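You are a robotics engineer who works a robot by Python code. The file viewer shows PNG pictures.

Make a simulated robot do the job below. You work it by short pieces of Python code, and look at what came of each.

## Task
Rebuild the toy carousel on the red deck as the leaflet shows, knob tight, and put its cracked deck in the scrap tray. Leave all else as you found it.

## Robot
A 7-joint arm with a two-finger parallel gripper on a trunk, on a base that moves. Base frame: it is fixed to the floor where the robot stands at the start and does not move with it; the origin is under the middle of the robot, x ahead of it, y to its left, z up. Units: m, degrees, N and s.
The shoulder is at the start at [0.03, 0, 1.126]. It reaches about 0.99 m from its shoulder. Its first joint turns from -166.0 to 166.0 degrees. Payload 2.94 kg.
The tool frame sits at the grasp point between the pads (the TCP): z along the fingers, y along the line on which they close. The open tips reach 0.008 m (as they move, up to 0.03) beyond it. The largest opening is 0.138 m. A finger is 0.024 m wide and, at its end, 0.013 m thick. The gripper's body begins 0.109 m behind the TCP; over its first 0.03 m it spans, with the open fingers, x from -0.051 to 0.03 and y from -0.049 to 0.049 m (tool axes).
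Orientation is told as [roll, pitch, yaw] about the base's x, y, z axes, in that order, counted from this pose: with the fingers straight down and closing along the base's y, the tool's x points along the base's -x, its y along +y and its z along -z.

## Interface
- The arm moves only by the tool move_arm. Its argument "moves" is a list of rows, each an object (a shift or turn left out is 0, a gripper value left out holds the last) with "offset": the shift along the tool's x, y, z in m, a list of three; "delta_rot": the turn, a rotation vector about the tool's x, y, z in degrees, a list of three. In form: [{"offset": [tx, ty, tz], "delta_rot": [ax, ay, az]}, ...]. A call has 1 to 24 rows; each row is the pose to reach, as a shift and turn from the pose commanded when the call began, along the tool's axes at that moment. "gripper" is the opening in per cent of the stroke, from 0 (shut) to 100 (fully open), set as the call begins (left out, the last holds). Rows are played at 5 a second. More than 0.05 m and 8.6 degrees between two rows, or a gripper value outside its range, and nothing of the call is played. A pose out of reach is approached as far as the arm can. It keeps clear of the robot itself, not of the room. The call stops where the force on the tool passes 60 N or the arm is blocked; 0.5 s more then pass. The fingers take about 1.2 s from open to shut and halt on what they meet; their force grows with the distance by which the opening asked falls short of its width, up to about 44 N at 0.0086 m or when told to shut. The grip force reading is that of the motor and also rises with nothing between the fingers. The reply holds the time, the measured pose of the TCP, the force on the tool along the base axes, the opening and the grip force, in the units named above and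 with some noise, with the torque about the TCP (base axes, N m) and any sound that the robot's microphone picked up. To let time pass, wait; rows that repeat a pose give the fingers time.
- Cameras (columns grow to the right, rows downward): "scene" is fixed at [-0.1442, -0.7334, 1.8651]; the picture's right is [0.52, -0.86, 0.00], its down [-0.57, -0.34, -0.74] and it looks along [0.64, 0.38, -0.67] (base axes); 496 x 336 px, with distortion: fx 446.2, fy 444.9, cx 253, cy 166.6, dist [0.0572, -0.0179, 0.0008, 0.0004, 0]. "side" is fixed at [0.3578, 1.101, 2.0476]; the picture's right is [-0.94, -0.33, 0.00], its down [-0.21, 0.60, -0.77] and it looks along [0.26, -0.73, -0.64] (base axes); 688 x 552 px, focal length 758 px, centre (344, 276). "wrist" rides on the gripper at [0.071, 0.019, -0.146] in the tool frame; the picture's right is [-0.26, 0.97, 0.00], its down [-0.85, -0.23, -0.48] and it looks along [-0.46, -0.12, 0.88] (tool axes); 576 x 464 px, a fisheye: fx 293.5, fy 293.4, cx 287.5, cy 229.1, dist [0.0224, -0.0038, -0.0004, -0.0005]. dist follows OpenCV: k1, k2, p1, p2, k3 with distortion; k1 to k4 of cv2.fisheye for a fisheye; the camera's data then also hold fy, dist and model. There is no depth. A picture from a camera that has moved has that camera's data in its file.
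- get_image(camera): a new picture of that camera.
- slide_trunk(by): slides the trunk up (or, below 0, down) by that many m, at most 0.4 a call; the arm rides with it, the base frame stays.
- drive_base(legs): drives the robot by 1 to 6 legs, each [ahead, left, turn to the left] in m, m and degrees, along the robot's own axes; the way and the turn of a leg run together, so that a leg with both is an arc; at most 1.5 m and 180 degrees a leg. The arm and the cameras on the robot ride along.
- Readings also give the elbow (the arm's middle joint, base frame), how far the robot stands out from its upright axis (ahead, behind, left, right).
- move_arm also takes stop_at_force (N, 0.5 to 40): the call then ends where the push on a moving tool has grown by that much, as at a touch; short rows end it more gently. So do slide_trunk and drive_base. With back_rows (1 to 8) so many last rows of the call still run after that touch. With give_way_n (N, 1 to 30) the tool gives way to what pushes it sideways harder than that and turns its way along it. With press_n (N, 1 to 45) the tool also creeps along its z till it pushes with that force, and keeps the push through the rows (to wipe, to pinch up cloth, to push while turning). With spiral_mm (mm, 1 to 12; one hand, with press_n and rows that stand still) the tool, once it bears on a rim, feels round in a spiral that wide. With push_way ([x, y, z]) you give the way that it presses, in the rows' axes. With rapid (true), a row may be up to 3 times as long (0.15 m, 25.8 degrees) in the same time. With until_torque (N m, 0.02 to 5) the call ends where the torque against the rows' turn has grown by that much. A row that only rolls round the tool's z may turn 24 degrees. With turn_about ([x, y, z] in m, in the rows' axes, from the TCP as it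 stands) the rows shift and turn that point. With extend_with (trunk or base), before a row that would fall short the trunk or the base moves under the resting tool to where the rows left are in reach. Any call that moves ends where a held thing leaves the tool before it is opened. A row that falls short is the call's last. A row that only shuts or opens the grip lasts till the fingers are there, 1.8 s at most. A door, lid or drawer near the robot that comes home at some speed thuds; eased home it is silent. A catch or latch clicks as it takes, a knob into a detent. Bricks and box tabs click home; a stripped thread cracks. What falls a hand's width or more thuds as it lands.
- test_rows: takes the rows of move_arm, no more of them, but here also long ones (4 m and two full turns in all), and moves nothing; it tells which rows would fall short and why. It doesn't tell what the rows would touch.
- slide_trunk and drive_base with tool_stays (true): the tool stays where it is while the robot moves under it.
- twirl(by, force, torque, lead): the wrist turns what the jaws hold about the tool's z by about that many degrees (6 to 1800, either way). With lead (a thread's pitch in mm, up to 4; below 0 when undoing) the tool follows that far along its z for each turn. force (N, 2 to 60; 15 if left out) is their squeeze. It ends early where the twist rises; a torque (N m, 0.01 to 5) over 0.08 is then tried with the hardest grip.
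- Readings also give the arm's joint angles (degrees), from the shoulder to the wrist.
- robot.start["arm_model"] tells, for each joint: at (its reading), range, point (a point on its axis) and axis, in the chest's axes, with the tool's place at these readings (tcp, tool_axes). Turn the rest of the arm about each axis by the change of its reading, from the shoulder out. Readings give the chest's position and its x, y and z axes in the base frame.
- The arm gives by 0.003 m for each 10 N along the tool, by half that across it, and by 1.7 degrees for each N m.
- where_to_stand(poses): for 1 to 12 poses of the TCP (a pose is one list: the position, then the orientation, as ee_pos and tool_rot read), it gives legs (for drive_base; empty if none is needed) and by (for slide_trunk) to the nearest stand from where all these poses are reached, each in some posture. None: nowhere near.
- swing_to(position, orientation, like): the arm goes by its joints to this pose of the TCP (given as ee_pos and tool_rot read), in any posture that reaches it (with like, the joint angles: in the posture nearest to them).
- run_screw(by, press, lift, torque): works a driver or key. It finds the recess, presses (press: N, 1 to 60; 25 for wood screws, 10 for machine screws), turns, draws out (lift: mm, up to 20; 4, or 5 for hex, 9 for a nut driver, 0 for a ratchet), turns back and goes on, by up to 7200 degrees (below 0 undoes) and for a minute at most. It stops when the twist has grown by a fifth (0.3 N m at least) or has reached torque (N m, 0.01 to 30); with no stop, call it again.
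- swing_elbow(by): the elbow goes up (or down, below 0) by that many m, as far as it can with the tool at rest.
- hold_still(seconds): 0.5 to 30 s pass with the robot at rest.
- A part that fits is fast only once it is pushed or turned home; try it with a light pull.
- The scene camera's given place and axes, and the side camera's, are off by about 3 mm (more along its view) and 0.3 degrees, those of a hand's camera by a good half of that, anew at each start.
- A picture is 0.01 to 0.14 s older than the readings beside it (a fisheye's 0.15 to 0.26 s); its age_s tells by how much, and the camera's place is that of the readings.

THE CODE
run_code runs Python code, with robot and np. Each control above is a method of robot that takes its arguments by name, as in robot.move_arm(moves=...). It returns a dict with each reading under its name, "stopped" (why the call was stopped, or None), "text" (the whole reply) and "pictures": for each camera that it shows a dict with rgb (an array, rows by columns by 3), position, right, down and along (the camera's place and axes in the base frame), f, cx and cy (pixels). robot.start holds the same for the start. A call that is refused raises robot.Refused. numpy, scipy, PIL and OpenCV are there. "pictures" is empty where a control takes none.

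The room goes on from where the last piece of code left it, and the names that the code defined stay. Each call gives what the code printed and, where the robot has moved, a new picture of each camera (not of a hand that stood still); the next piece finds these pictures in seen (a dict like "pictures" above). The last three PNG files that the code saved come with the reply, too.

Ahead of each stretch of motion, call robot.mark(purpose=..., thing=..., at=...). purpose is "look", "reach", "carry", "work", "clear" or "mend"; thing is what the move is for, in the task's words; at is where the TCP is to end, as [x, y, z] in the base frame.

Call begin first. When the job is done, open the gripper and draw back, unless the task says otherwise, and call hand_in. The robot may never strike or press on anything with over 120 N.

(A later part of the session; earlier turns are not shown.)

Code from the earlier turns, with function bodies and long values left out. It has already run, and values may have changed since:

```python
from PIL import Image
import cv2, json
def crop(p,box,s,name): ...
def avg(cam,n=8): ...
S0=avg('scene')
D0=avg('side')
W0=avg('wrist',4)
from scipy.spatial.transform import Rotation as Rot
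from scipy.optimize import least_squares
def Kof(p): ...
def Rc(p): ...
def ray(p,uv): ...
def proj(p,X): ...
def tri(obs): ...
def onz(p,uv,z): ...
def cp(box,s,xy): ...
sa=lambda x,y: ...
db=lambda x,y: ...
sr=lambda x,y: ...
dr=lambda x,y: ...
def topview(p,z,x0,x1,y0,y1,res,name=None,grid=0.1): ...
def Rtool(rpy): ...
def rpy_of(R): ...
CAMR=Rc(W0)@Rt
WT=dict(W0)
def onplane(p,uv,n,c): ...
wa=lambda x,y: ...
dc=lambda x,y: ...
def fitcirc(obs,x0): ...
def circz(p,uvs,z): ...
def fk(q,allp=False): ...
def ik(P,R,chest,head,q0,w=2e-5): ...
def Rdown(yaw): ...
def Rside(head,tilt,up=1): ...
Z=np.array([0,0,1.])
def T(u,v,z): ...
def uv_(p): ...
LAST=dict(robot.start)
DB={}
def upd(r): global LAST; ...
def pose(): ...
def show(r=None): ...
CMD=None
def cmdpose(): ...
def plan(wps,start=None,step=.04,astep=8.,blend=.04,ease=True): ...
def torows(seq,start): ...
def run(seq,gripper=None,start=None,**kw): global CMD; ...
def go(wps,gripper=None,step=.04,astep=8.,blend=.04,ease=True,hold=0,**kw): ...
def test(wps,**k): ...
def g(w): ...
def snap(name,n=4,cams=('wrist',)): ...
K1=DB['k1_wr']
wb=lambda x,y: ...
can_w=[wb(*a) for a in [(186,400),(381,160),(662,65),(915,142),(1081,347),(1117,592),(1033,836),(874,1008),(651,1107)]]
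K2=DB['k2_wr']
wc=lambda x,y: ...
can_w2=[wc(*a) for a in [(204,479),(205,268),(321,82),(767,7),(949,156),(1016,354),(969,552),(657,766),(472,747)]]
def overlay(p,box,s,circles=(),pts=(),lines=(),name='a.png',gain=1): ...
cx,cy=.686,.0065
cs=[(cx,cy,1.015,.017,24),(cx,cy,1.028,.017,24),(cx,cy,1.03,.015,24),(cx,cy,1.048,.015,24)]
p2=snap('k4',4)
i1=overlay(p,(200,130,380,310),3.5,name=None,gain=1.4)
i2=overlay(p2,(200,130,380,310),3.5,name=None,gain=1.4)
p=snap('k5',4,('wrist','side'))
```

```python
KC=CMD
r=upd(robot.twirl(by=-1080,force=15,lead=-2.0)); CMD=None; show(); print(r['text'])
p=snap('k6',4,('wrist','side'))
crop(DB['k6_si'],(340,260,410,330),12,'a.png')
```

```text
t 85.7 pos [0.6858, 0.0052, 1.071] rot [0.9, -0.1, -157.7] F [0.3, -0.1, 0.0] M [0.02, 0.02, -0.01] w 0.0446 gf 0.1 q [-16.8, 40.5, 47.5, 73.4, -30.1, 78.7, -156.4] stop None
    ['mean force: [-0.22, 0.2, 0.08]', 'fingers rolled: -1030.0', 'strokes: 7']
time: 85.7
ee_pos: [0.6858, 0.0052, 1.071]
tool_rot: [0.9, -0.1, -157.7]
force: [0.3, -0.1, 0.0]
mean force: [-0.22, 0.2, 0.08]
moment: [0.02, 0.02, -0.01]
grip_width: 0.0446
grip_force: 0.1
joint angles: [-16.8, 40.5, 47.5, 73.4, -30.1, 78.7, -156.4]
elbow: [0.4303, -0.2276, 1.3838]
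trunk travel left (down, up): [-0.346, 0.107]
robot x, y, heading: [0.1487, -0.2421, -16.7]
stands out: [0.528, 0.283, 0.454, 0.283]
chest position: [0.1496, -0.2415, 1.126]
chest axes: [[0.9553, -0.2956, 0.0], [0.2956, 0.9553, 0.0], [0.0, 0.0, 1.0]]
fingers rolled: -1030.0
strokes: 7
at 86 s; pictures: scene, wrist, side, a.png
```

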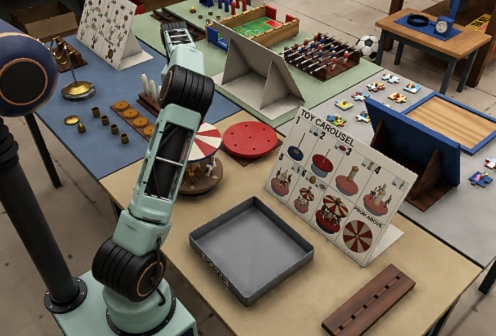

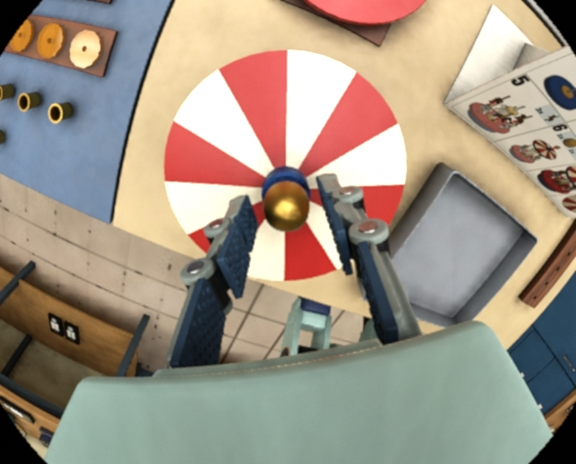

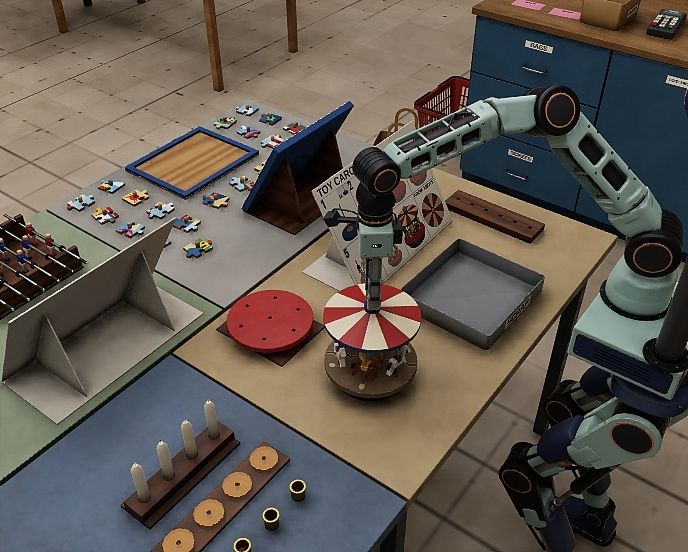

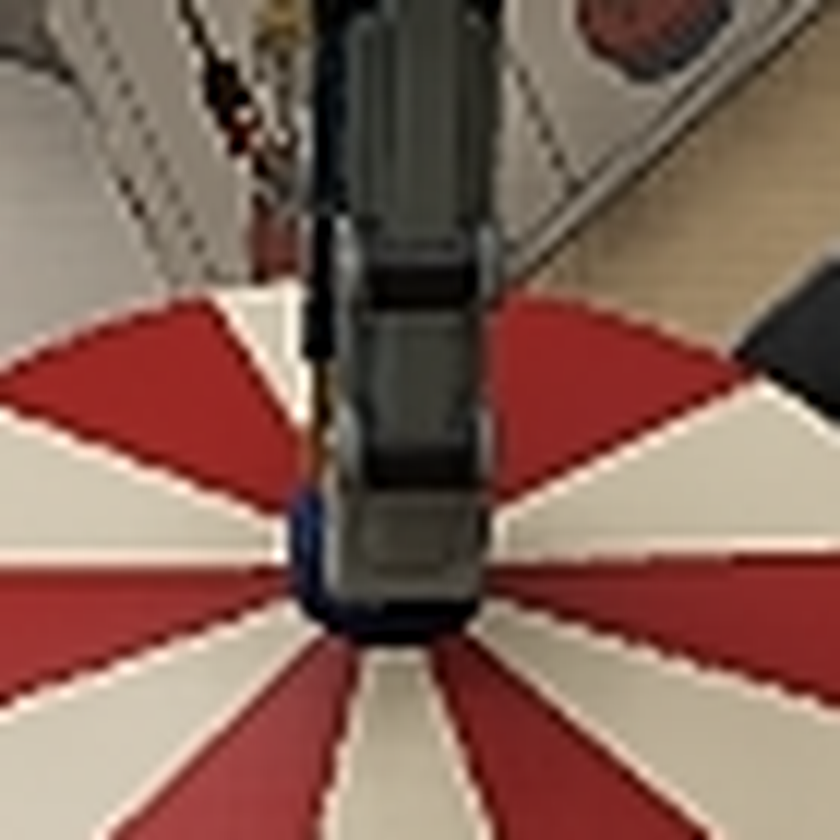

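```python
ims=[overlay(DB[k+'_wr'],(250,155,322,240),6,name=None,gain=1.5) for k in('k3','k5','k6')]
Image.fromarray(np.hstack(ims)).save('a.png')
im=Image.fromarray(DB['k6_wr']['rgb']).crop((436,40,576,230)).rotate(40,expand=True,resample=Image.BICUBIC); im.resize((im.width*5,im.height*5),Image.LANCZOS).save('b.png')
```

```text
at 86 s; pictures: a.png, b.png
```

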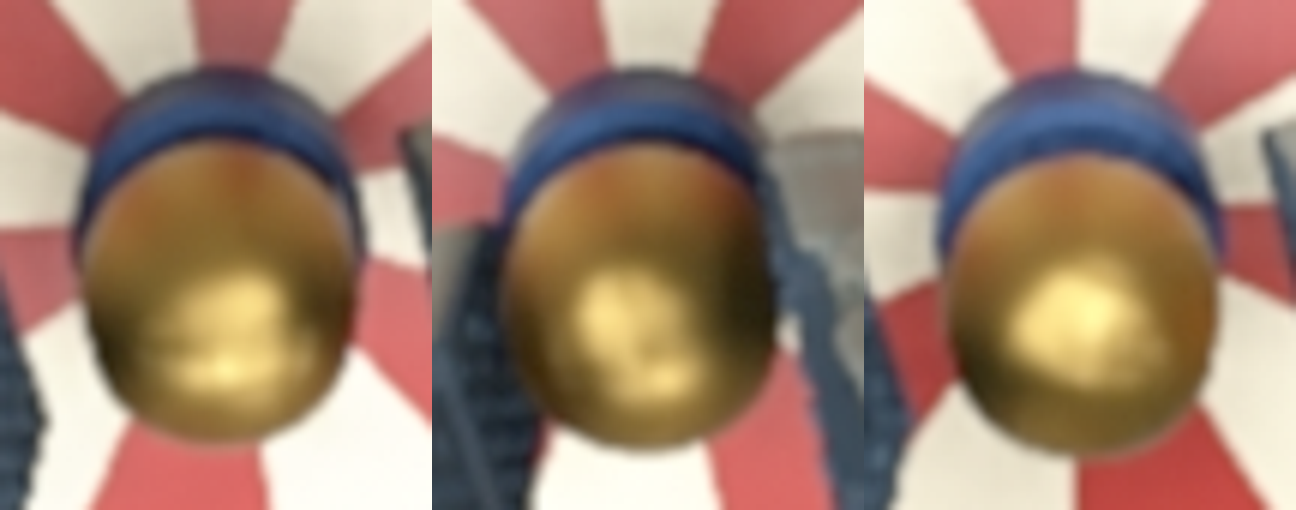

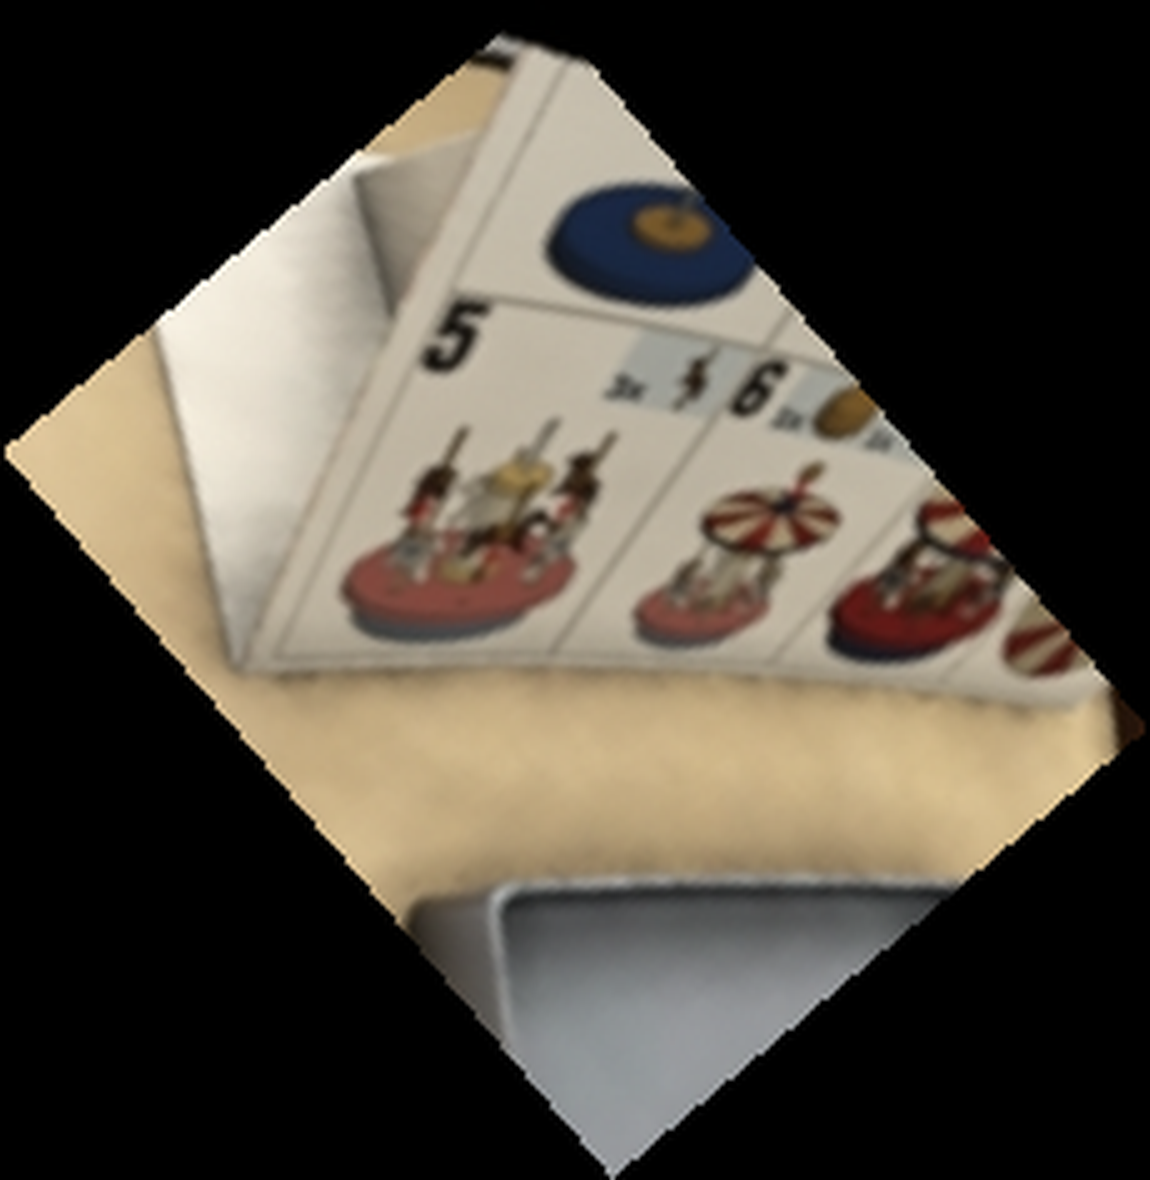

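```python
r=upd(robot.twirl(by=-1080,force=15,lead=-1.5)); CMD=None; show()
p=snap('k7',4,('wrist','side'))
crop(DB['k7_si'],(340,260,410,330),12,'a.png')
```

```text
t 113.0 pos [0.6855, 0.0075, 1.0753] rot [0.9, 0.1, -157.6] F [0.0, 0.2, -1.0] M [0.02, -0.03, 0.05] w 0.0292 gf 43.9 q [-17.1, 39.9, 47.0, 73.1, -29.4, 78.9, -156.7] stop it has come off its thread and is still held
    ['fingers rolled: -360.0', 'strokes: 3', 'stopped: it has come off its thread and is still held']
at 113 s; pictures: scene, wrist, side, a.png
```

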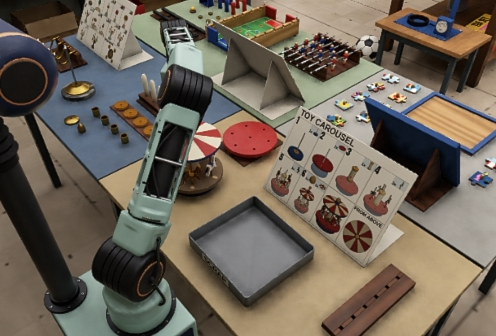

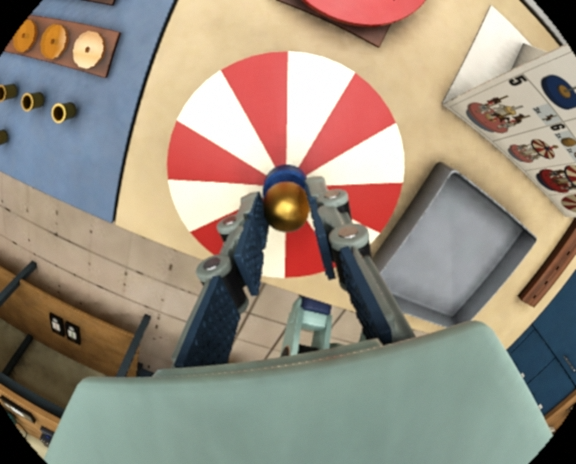

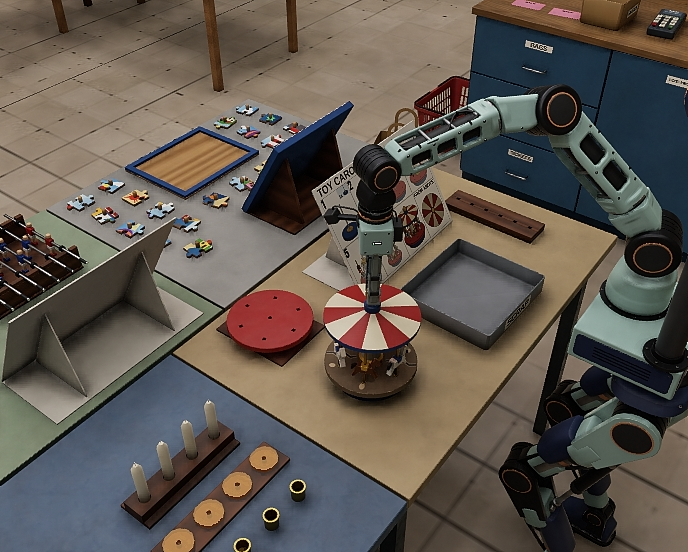

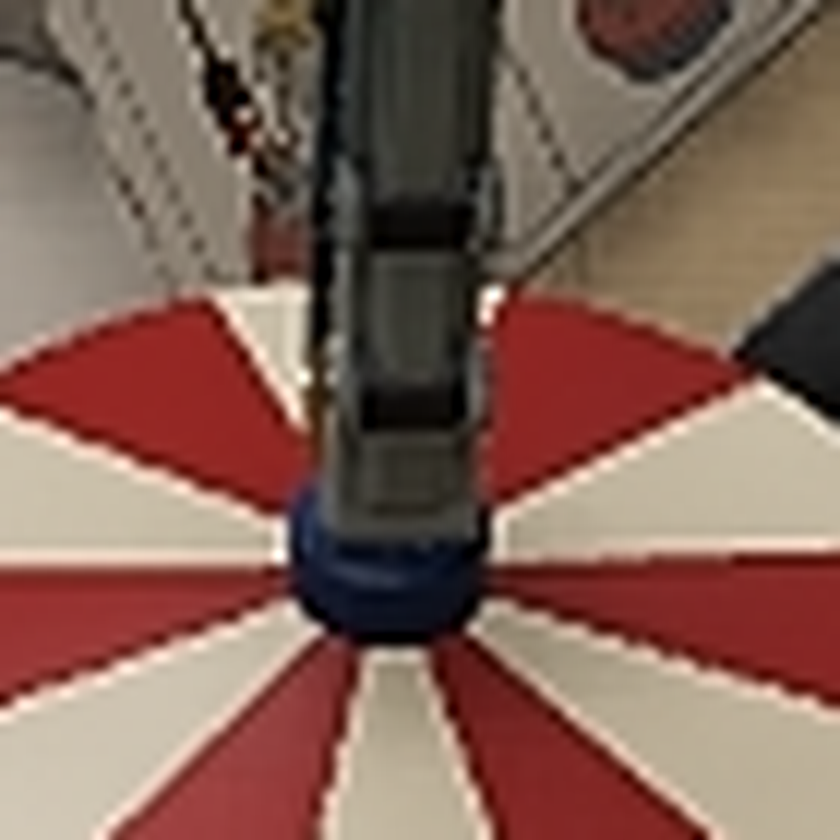

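```python
def est(k=None):
    # mean of the pose readings of the last reply
    r=LAST; a=np.array(r['ee_pos']); b=np.array(r['chest position'])+np.array(r['chest axes']).T@fk(r['joint angles'])[0]
    return a,b
KN=T(.49,.355,0); print(KN)
robot.mark(purpose='carry',thing='carousel knob',at=[KN[0],KN[1],.858])
p0,Ra=pose()
go([(p0+[0,0,.045],None),(KN+[0,0,1.10],Rdown(178)),(KN+[0,0,.872],Rdown(172))],blend=.035)
if not LAST['stopped']:
    go([(KN+[0,0,.848],None)],step=.004,ease=False,stop_at_force=3)
    p=snap('k8',4,('wrist','side')); print(est())
    crop(DB['k8_si'],(370,330,480,480),7,'a.png')
```

```text
[0.5741 0.1912 0.    ]
t 116.3 pos [0.5732, 0.1908, 0.8747] rot [-0.1, 0.0, 172.1] F [-0.7, 0.0, -1.3] M [0.03, -0.01, 0.01] w 0.0292 gf 43.9 q [-44.5, 54.5, 34.8, 78.6, -33.5, 57.2, -103.2] stop None
t 118.5 pos [0.5744, 0.1906, 0.8543] rot [-0.2, 0.0, 171.7] F [-0.3, 0.2, -0.3] M [-0.02, -0.03, -0.01] w 0.0292 gf 44.2 q [-45.0, 56.5, 33.8, 78.4, -34.3, 55.2, -102.4] stop stopped in row 7: the force on the tool changed by as much as was asked; the commanded pose now lies on the row's line, as far along as the tool got
    ["stopped in row 7: the force on the tool changed by as much as was asked; the commanded pose now lies on the row's line, as far along as the tool got"]
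(array([0.5744, 0.1906, 0.8543]), array([0.5748, 0.1923, 0.8534]))
at 118 s; pictures: scene, wrist, side, a.png
```

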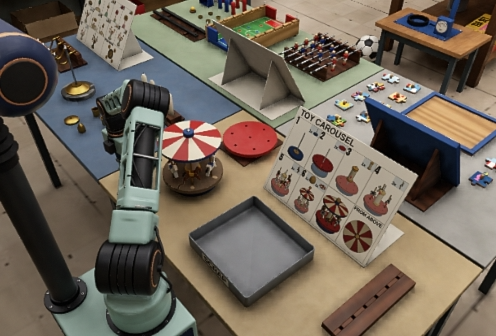

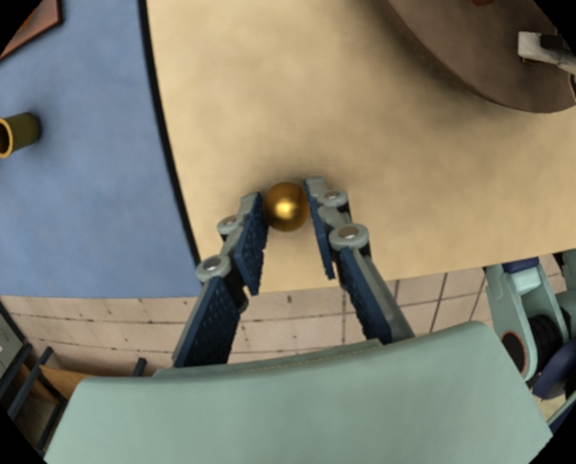

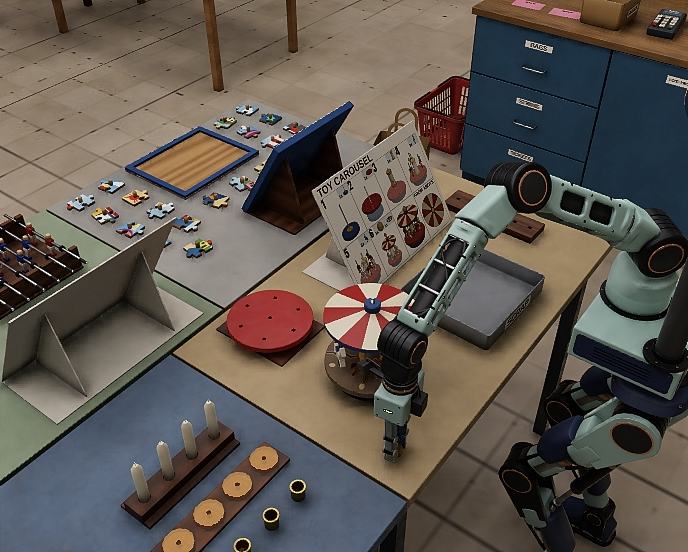

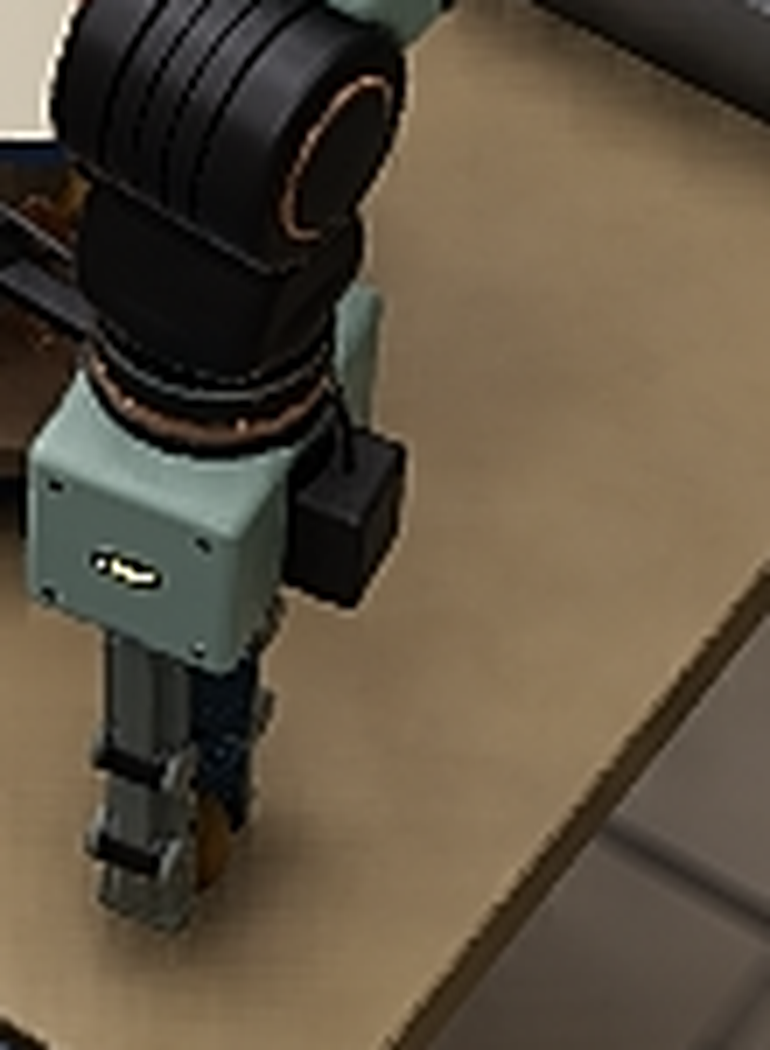

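```python
KNOB_SET=(KN+[0,0,.8538],Rdown(172))
CMD=(np.array([KN[0]-.0003,KN[1],.8538]),Rdown(171.9))
robot.mark(purpose='clear',thing='carousel knob',at=[KN[0],KN[1],.90])
r=run([CMD],gripper=g(.048)); show()
p=snap('k9',3)
C=np.array([.686,.007,0])
robot.mark(purpose='reach',thing='carousel canopy',at=[C[0],C[1],1.047])
go([(KN+[0,0,.92],None),(KN+[0,0,1.09],Rdown(140)),(C+[0,0,1.10],Rdown(95))],blend=.04)
p=snap('c1',6,('wrist','side'))
print(est())
i1=overlay(DB['k9_wr'],(220,140,350,270),5,name=None,gain=1.4); i2=overlay(p,(225,115,355,245),5,name=None,gain=1.4)
Image.fromarray(np.hstack([i1,i2])).save('a.png')
crop(DB['c1_si'],(340,260,410,330),12,'b.png')
```

```text
t 119.0 pos [0.5744, 0.1906, 0.8543] rot [-0.2, 0.0, 171.7] F [0.2, -0.5, 0.5] M [0.0, -0.01, 0.04] w 0.0484 gf 0.2 q [-45.0, 56.5, 33.8, 78.4, -34.3, 55.2, -102.4] stop None
    ['mean force: [-0.02, 0.38, -0.18]']
t 122.1 pos [0.6821, 0.0092, 1.0988] rot [0.0, -0.2, 94.7] F [-0.4, 0.0, 0.7] M [-0.01, 0.02, -0.01] w 0.0478 gf 0.1 q [-29.7, 33.4, 23.9, 70.9, -13.1, 78.2, -59.2] stop None
(array([0.6821, 0.0092, 1.0988]), array([0.6834, 0.0093, 1.099 ]))
at 122 s; pictures: scene, wrist, side, a.png, b.png
```

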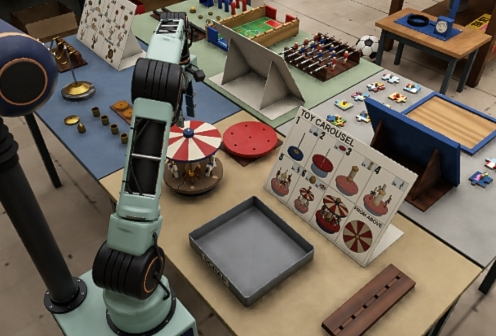

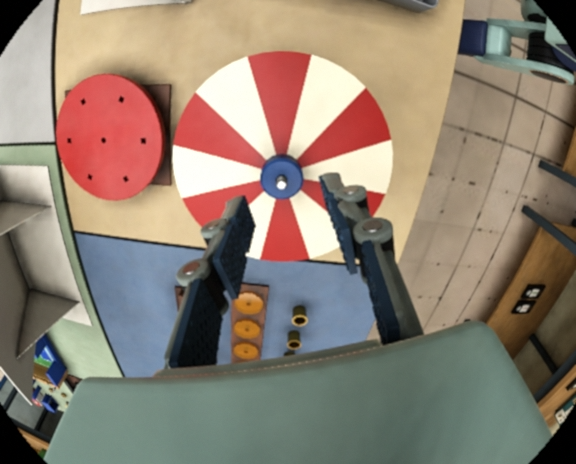

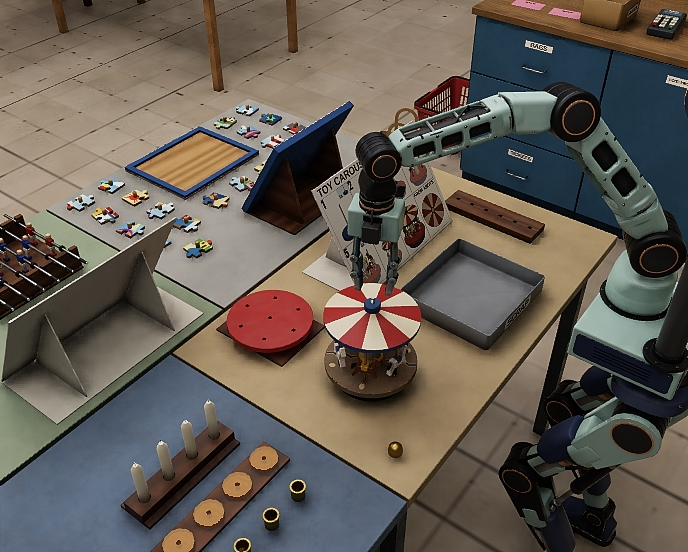

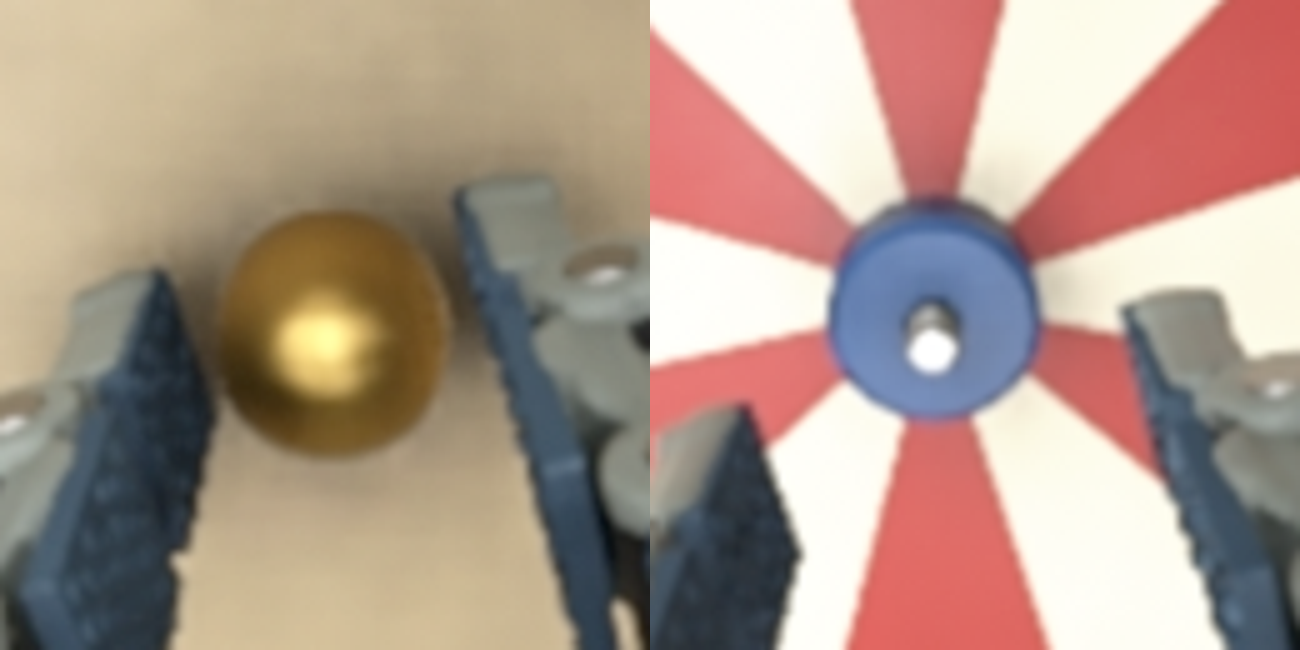

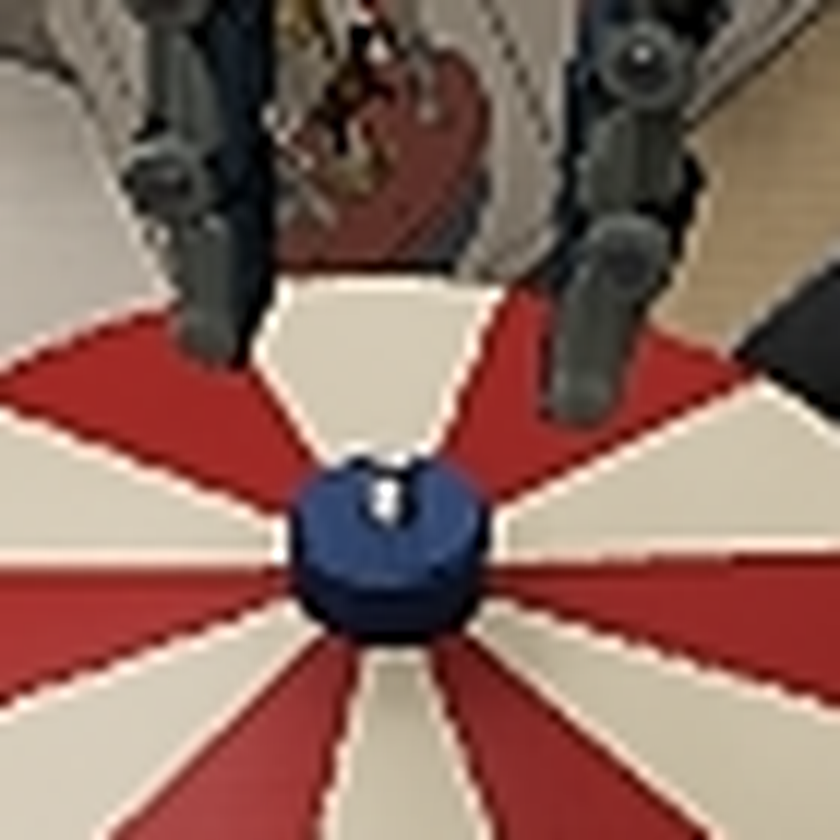

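```python
from scipy import ndimage as ndi
NOM=np.array([.071,.019,-.146])
def blob(p,uv,r=5,dark=True,ch=None):
    im=p['rgb'].astype(float); im=im[...,0] if ch is None else (im.mean(2) if ch=='g' else im[...,ch])
    if not dark: im=255-im
    u,v=uv
    if not(r+4<u<im.shape[1]-r-5 and r+4<v<im.shape[0]-r-5): return None
    sm=ndi.gaussian_filter(im,1.0); iu,iv=int(round(u)),int(round(v))
    w=sm[iv-r:iv+r+1,iu-r:iu+r+1]; j=np.unravel_index(w.argmin(),w.shape); iu+=j[1]-r; iv+=j[0]-r
    k=r; w=im[iv-k:iv+k+1,iu-k:iu+k+1]; 
    if w.shape!=(2*k+1,2*k+1): return None
    yy,xx=np.mgrid[-k:k+1,-k:k+1]; ring=(np.hypot(xx,yy)>k-1)&(np.hypot(xx,yy)<=k+.5)
    bg=np.median(w[ring]); con=bg-w.min(); flat=np.std(w[ring])
    ww=np.clip(bg-w-.25*con,0,None)*(np.hypot(xx,yy)<=k)
    if ww.sum()<=0: return None
    return np.array([iu+(ww*xx).sum()/ww.sum(),iv+(ww*yy).sum()/ww.sum()]),con,flat
RED0=np.array([[.9491,-.0573,.8575],[1.0006,-.0091,.858],[1.0163,-.0775,.858],[.9656,-.1257,.858],[.898,-.1054,.858],[.8823,-.0369,.858],[.9337,.011,.858]])+[0,.002,-.002]
OBS=[]
for k in('k1','k2','k3','k4','k5','c1'):
    p=DB[k+'_wr']
    for i,X in enumerate(RED0):
        uv=proj(p,X); b=blob(p,uv,5)
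        if b and b[1]>50 and b[2]<12: OBS.append((k+'_wr','red%d'%i,b[0])); print(k,i,(b[0]-uv).round(1),round(b[1]),round(b[2],1))
# canopy: radial colour edges and rim
def edgepts(p,A,B,nrm,ts,half=4,chan=1):
    im=ndi.gaussian_filter(p['rgb'][...,chan].astype(float),.6); out=[]
    for t in ts:
        X=A+(B-A)*t; uv=proj(p,X); d=proj(p,X+nrm*.001)-uv; tg=proj(p,X+(B-A)*.01)-uv; n=np.array([-tg[1],tg[0]]);n/=np.linalg.norm(n); n*=np.sign(n@d)
        s=np.arange(-half,half+.01,.25); pr=ndi.map_coordinates(im,[uv[1]+s*n[1],uv[0]+s*n[0]],order=1)
        out.append((uv,n,s,pr))
    return out
for z in (1.0,): print(np.degrees(np.arctan2(*(np.array([onz(K2,a,z)[:2] for a in can_w2])-[.685,.0064]).T[::-1]))%30)
```

```text
k1 1 [ 1.3 -0.5] 116 3.3
k1 6 [ 1.4 -0.6] 137 2.7
k2 0 [ 0.6 -1. ] 148 2.1
k2 2 [ 0.6 -1.1] 117 2.5
k2 3 [ 0.7 -1.2] 142 1.8
k2 4 [ 0.8 -1.1] 149 2.8
k2 5 [ 0.3 -1.2] 171 7.3
k3 0 [ 0.1 -1.2] 151 2.8
k3 2 [ 0.2 -1.7] 127 2.0
k3 3 [ 0.5 -1.8] 135 1.9
k3 4 [ 0.5 -1.3] 160 4.0
k4 0 [ 0.2 -1.6] 151 2.0
k4 2 [ 0.2 -1.8] 124 2.8
k4 3 [ 0.4 -1.8] 139 3.1
k4 4 [ 0.5 -1.6] 161 5.0
k5 6 [6.  6.1] 172 11.5
c1 0 [-0.5 -0.1] 183 3.1
c1 1 [-0.3 -0.8] 158 6.1
c1 2 [-0.2 -0.5] 161 3.3
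c1 3 [0.2 0.1] 176 4.7
c1 4 [-0.2  0.3] 185 5.9
c1 5 [-0.4 -0.2] 190 8.5
c1 6 [-0.4 -0.6] 170 5.6
[6.3743 5.7895 6.1495 6.6186 5.8139 6.5498 6.2759 5.7592 6.5621]
at 122 s; pictures: none, as the robot has not moved
```

```python
OBS=[o for o in OBS if o[0]!='k5_wr']
p=DB['k5_wr']
for i,uv in enumerate([(123.5,206.5),(123,247),(87,232),(87,192),(119,178),(155,204),(157,246)]):
    pass
DB['S0']=S0;DB['D0']=D0
for k in('k5_wr',):
    p=DB[k]
    for i,X in enumerate(RED0):
        uv=proj(p,X); b=blob(p,uv,4); print(k,i,uv,b)
for k in('S0','D0'):
    for i,X in enumerate(RED0):
        uv=proj(DB[k],X); b=blob(DB[k],uv,3); 
        if b: OBS.append((k,'red%d'%i,b[0]))
RACK0=np.array([[.6498,-.7022,.8447],[.6077,-.6872,.8441],[.5647,-.6728,.8444],[.5227,-.6585,.8443],[.4801,-.6435,.8444],[.4377,-.6295,.8447]])
for k in('S0','D0','k1_wr','k2_wr'):
    for i,X in enumerate(RACK0):
        uv=proj(DB[k],X); b=blob(DB[k],uv,3); 
        if b: print(k,i,(b[0]-uv).round(1),round(b[1]),round(b[2],1))
crop(DB['k5_wr'],(60,140,200,280),6,'a.png')
```

```text
k5_wr 0 [115.5723 210.6056] (array([120.1039, 218.097 ]), np.float64(163.5), np.float64(46.52697470285383))
k5_wr 1 [117.4951 249.3976] (array([123.2339, 255.4678]), np.float64(142.0), np.float64(32.622758543691546))
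k5_wr 2 [ 85.087  222.5386] None
k5_wr 3 [ 81.8261 182.1165] (array([ 76.2818, 176.3295]), np.float64(20.5), np.float64(6.955393590588529))
k5_wr 4 [115.0585 166.2852] (array([117.2396, 173.4653]), np.float64(123.0), np.float64(34.656880629970146))
k5_wr 5 [151.8795 197.644 ] (array([155.6387, 204.0742]), np.float64(174.5), np.float64(51.66850467160822))
k5_wr 6 [150.6828 239.6509] (array([156.3975, 245.5066]), np.float64(170.0), np.float64(44.99808329251369))
S0 0 [ 0.2 -0.3] 90 15.4
S0 1 [ 0.3 -0.2] 84 19.7
S0 2 [ 0.3 -0.3] 82 15.1
S0 3 [ 0.3 -0.5] 80 15.3
S0 4 [ 0.5 -0.4] 83 21.4
S0 5 [ 0.4 -0.5] 84 19.9
D0 0 [0.3 0.7] 78 7.1
D0 1 [0.3 0.5] 72 8.7
D0 2 [0.3 0.5] 70 6.9
D0 3 [0.5 0.6] 73 7.7
D0 4 [0.4 0.6] 72 8.7
D0 5 [0.6 0.8] 72 7.9
k1_wr 0 [ 2.9 -0.3] 57 9.3
k1_wr 1 [ 2.5 -0.3] 54 10.0
k1_wr 2 [ 2.8 -0.1] 54 8.3
k1_wr 3 [ 3.  -0.2] 58 8.9
k1_wr 4 [2.8 0. ] 60 10.3
k1_wr 5 [ 3. -0.] 65 7.7
k2_wr 0 [ 2.7 -0.6] 49 10.8
k2_wr 1 [ 2.3 -0.6] 53 8.4
k2_wr 2 [ 2.7 -0.4] 52 7.4
k2_wr 3 [ 2.9 -0.3] 46 7.5
k2_wr 4 [ 2.8 -0.2] 48 6.8
at 122 s; pictures: a.png
```

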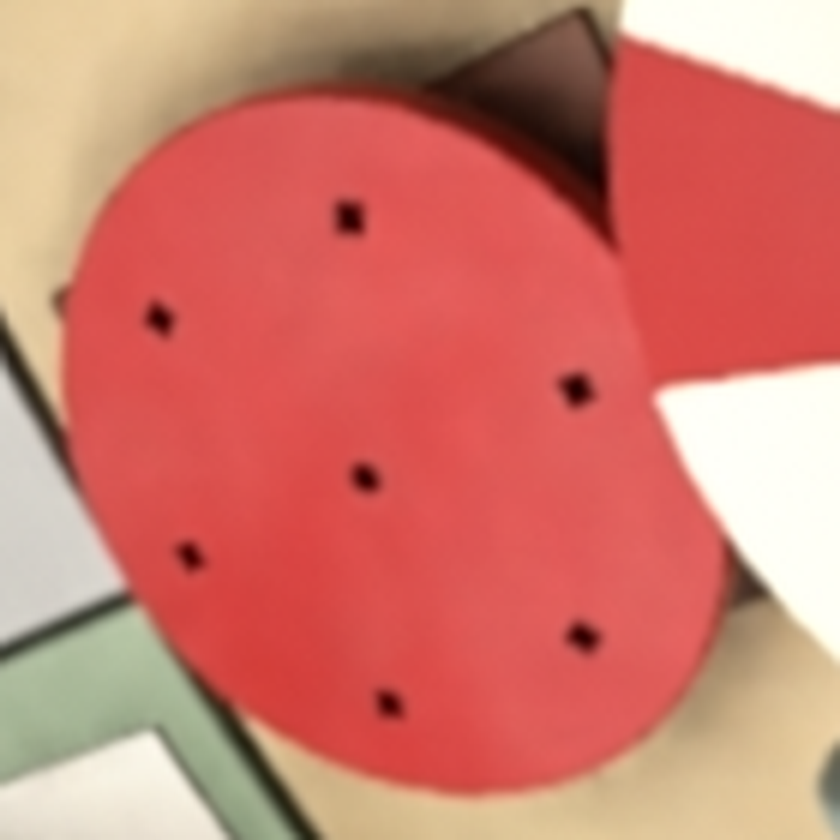

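```python
r=upd(robot.hold_still(seconds=.5)); show(); print(est())
p=snap('c2',6); q=DB['c1_wr']
print(p['position'],q['position'],p['age_s'])
for i,X in enumerate(RED0):
    print(blob(p,proj(p,X),5)[0]-blob(q,proj(q,X),5)[0], blob(p,proj(p,X),5)[0]-proj(p,X))
print(rpy_of(Rc(DB['k5_wr']).T@CAMR),DB['k5_wr']['position'],DB['k5_wr']['age_s'])
```

```text
t 122.6 pos [0.6819, 0.0092, 1.0988] rot [0.0, -0.1, 94.8] F [0.7, -0.5, -0.2] M [-0.01, 0.02, 0.0] w 0.0478 gf 0.1 q [-29.8, 33.4, 23.9, 71.0, -13.2, 78.2, -59.2] stop None
    ['mean force: [0.11, 0.11, 0.12]']
(array([0.6819, 0.0092, 1.0988]), array([0.6828, 0.0094, 1.0985]))
[ 0.6689 -0.064   1.2434] [ 0.669  -0.0642  1.2433] 0.211
[1.0405 1.6253] [0.3717 1.6018]
[1.2602 1.5846] [0.85   0.9788]
[1.2039 1.7672] [0.7783 1.4532]
[0.9366 1.6973] [0.7906 1.9367]
[0.7874 1.5959] [0.2896 1.9857]
[0.9509 1.62  ] [0.3956 1.461 ]
[1.1119 1.4275] [0.6443 0.868 ]
[ 0.0113 -0.2666 72.7368] [ 0.6464 -0.0546  1.2103] 0.232
at 123 s; pictures: scene, wrist, side
```

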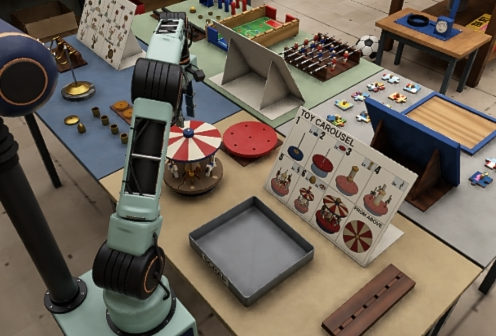

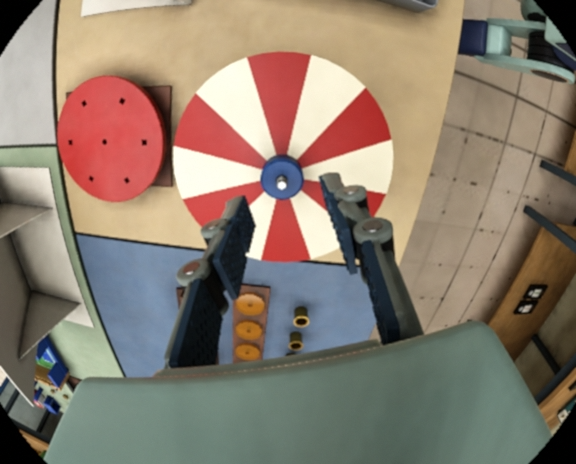

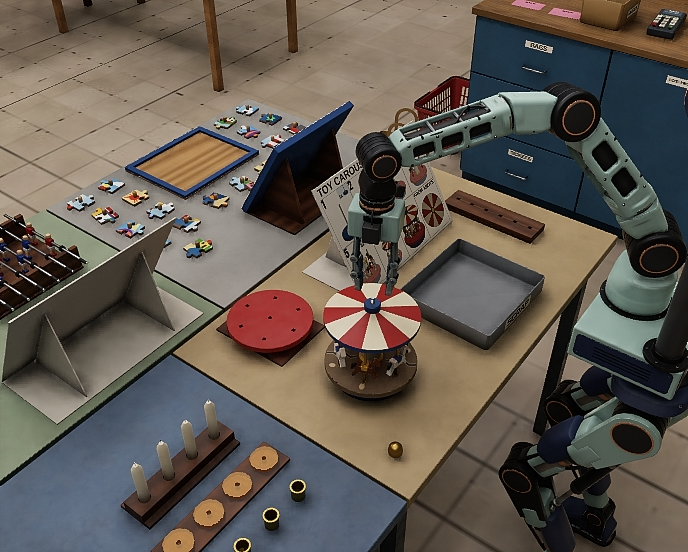

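```python
OBS=[o for o in OBS if o[0]!='c1_wr']
p=DB['c2_wr']
for i,X in enumerate(RED0): OBS.append(('c2_wr','red%d'%i,blob(p,proj(p,X),5)[0]))
for k in('S0','D0','k1_wr','k2_wr'):
    for i,X in enumerate(RACK0):
        uv=proj(DB[k],X)+([2.7,-.3] if 'wr' in k else [0,0]); b=blob(DB[k],uv,3)
        if b: OBS.append((k,'rack%d'%i,b[0]))
OBS=[o for o in OBS if not(o[0] in('S0','D0') and o[1].startswith('red'))]
for k in('S0','D0'):
    for i,X in enumerate(RED0):
        b=blob(DB[k],proj(DB[k],X),3)
        if b: OBS.append((k,'red%d'%i,b[0]))
# canopy stripes
EDG=[]
def stripe(par,j):
    cx,cy,za,sl,ph=par; a=np.radians(ph+30*j); return np.array([cx,cy,za]),np.array([np.cos(a),np.sin(a),-sl])
par0=[.6855,.0065,1.018,.17,6.2]
for k in('k1_wr','k2_wr','k3_wr','k4_wr','k6_wr','k7_wr','c2_wr','S0','D0'):
    p=DB[k]; n=0; R_=p['rgb'][...,0].astype(float)
    for j in range(12):
        A,d=stripe(par0,j); nr=np.cross(Z,d)
        for uv,nn,s,pr in edgepts(p,A,A+d*.1,nr,[.45,.6,.75,.88],half=5 if 'wr' in k else 4):
            rr=ndi.map_coordinates(R_,[uv[1]+s*nn[1],uv[0]+s*nn[0]],order=1)
            a,b=pr[:3].mean(),pr[-3:].mean()
            if rr.min()<140 or abs(a-b)<100: continue
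            m=(a+b)/2; i=np.where(np.diff(np.sign(pr-m))!=0)[0]
            if len(i)!=1: continue
            i=i[0]; t=s[i]+.25*(m-pr[i])/(pr[i+1]-pr[i]); EDG.append((k,j,uv+t*nn)); n+=1
    print(k,n)
def toolpose(p):
    Rr=Rc(p).T@CAMR; a=p['position']-Rr@NOM; b,Rb=p['tcp']
    return (a+b)/2,Rot.from_matrix([Rr,Rb]).mean().as_matrix()
def mkcam(p,tp,Rt,ext):
    q=dict(p); q['position']=tp+Rt@(NOM+ext[:3]); M=(CAMR@Rot.from_rotvec(ext[3:6]).as_matrix().T)@Rt.T
    q['right'],q['down'],q['along']=M; return q
def fixcam(p,e):
    q=dict(p); q['position']=p['position']+e[:3]; q['right'],q['down'],q['along']=Rc(p)@Rot.from_rotvec(e[3:6]).as_matrix().T; return q
WK={'k1_wr':3,'k2_wr':3,'k3_wr':2,'k4_wr':1,'k6_wr':1,'k7_wr':1,'c2_wr':1}
TP={k:toolpose(DB[k]) for k in WK}
RAYC={}
def camray(k,uv):
    key=(k,float(uv[0]),float(uv[1]))
    if key not in RAYC: RAYC[key]=Rc(DB[k])@ray(DB[k],uv)[1]
    return RAYC[key]
def redpts(x): return np.array([[x[0],x[1],x[2]]]+[[x[0]+x[3]*np.cos(np.radians(x[4]-60*i)),x[1]+x[3]*np.sin(np.radians(x[4]-60*i)),x[2]] for i in range(6)])
def rackpts(x): return np.array([[x[0]-x[3]*i*np.cos(np.radians(x[4])),x[1]-x[3]*i*np.sin(np.radians(x[4])),x[2]] for i in range(6)])
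def unpack(x):
    ext=x[:6]; cams={'S0':fixcam(S0,x[6:12]),'D0':fixcam(D0,x[12:18])}
    for i,k in enumerate(WK):
        e=x[33+6*i:39+6*i]; cams[k]=mkcam(DB[k],TP[k][0]+e[:3],Rot.from_rotvec(e[3:]).as_matrix()@TP[k][1],ext)
    return cams,redpts(x[18:23]),rackpts(x[23:28]),x[28:33]
def res(x):
    cams,red,rack,par=unpack(x); r=[x[:3]/.0018,x[3:6]/.003,x[6:9]/.004,x[9:12]/.005,x[12:15]/.004,x[15:18]/.005]
    for i,k in enumerate(WK): r+= [x[33+6*i:36+6*i]/(.0006*WK[k]),x[36+6*i:39+6*i]/(.0012*WK[k])]
    for k,n,uv in OBS:
        X=red[int(n[-1])] if n[:3]=='red' else rack[int(n[-1])]; r.append((proj(cams[k],X)-uv)/.25)
    e=[]
    for k,j,uv in EDG:
        c=cams[k]; d=Rc(c).T@camray(k,uv); A,dd=stripe(par,j); n=np.cross(A-c['position'],dd); n/=np.linalg.norm(n); e.append(n@d*c['f']/.6)
    return np.concatenate(r+[e])
x0=np.r_[np.zeros(18),.949,-.055,.856,.07,43,.65,-.70,.844,.045,-19,par0,np.zeros(6*len(WK))]
s=least_squares(res,x0,x_scale='jac',loss='soft_l1'); x=s.x; sd=np.sqrt(np.diag(np.linalg.inv(s.jac.T@s.jac)))
print('rms',np.sqrt(np.mean(s.fun**2))); print('ext',x[:6],sd[:6]); print('S',x[6:12]);print('D',x[12:18]);print('red',x[18:23],sd[18:23]);print('rack',x[23:28],sd[23:28]);print('can',x[28:33],sd[28:33])
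for i,k in enumerate(WK): print(k,x[33+6*i:39+6*i])
EXT=x[:6].copy(); ES=x[6:12].copy(); ED=x[12:18].copy(); XB=x.copy()
```

```text
k1_wr 38
k2_wr 40
k3_wr 36
k4_wr 37
k6_wr 36
k7_wr 35
c2_wr 37
S0 36
D0 8
rms 0.5599311830431906
ext [ 0.0012  0.001   0.0001 -0.0017 -0.0007  0.0002] [0.0006 0.0005 0.0017 0.0013 0.0013 0.0021]
S [-0.002   0.0003  0.0003 -0.0026  0.0017  0.004 ]
D [ 0.0015 -0.0019  0.      0.0028  0.0004  0.0012]
red [ 0.9491 -0.0534  0.8528  0.07   43.2626] [0.001  0.0007 0.0025 0.0003 0.1512]
rack [  0.652   -0.7013   0.8369   0.045  -18.7775] [0.0016 0.002  0.0028 0.0002 0.1924]
can [0.6853 0.0067 1.0171 0.2149 6.0214] [0.0003 0.0004 0.0021 0.0096 0.1266]
k1_wr [-0.0002 -0.0013 -0.0021 -0.0019  0.0016 -0.0001]
k2_wr [ 0.0006 -0.0001  0.001  -0.0006  0.0017 -0.0007]
k3_wr [ 0.0005 -0.0001  0.0008  0.0008 -0.0015  0.0003]
k4_wr [-0.0003  0.      0.     -0.0002 -0.0003  0.0004]
k6_wr [ 0.0005  0.0005 -0.0002  0.0002 -0.0002  0.0002]
k7_wr [-0.0001 -0.0005  0.0001 -0.0001  0.     -0.0006]
c2_wr [-0.0002  0.0002 -0.      0.      0.0003 -0.0001]
at 123 s; pictures: none, as the robot has not moved
```

```python
C=np.array([.6853,.0067,0])
def wcam(p): 
    tp,Rt=toolpose(p); q=mkcam(p,tp,Rt,EXT); q['tp']=tp; q['Rt']=Rt; return q
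WT=mkcam(W0,np.zeros(3),np.eye(3),EXT)
def wtool(p): q=dict(WT); q['rgb']=p['rgb']; return q
def sync(p=None):
    global CMD
    if p is None: CMD=pose()
    else: CMD=toolpose(p)
sync(DB['c2_wr'])
go([(C+[0,0,1.08],Rdown(90)),(C+[0,0,1.046],Rdown(90))],step=.025,blend=.012,hold=1)
p=snap('c3',4); print(toolpose(p)[0],est())
overlay(wcam(p),(225,130,355,260),7,[(C[0],C[1],1.029,.0165),(C[0],C[1],1.04,.004,16)],gain=1.4);
```

```text
t 123.8 pos [0.6895, 0.0043, 1.0477] rot [0.0, 0.1, 90.1] F [0.0, -0.2, -0.5] M [-0.01, -0.01, 0.01] w 0.0478 gf 0.0 q [-29.7, 35.8, 22.3, 75.4, -13.6, 71.4, -54.8] stop None
[0.6894 0.0043 1.048 ] (array([0.6895, 0.0043, 1.0477]), array([0.6901, 0.0045, 1.0472]))
at 124 s; pictures: scene, wrist, side, a.png
```

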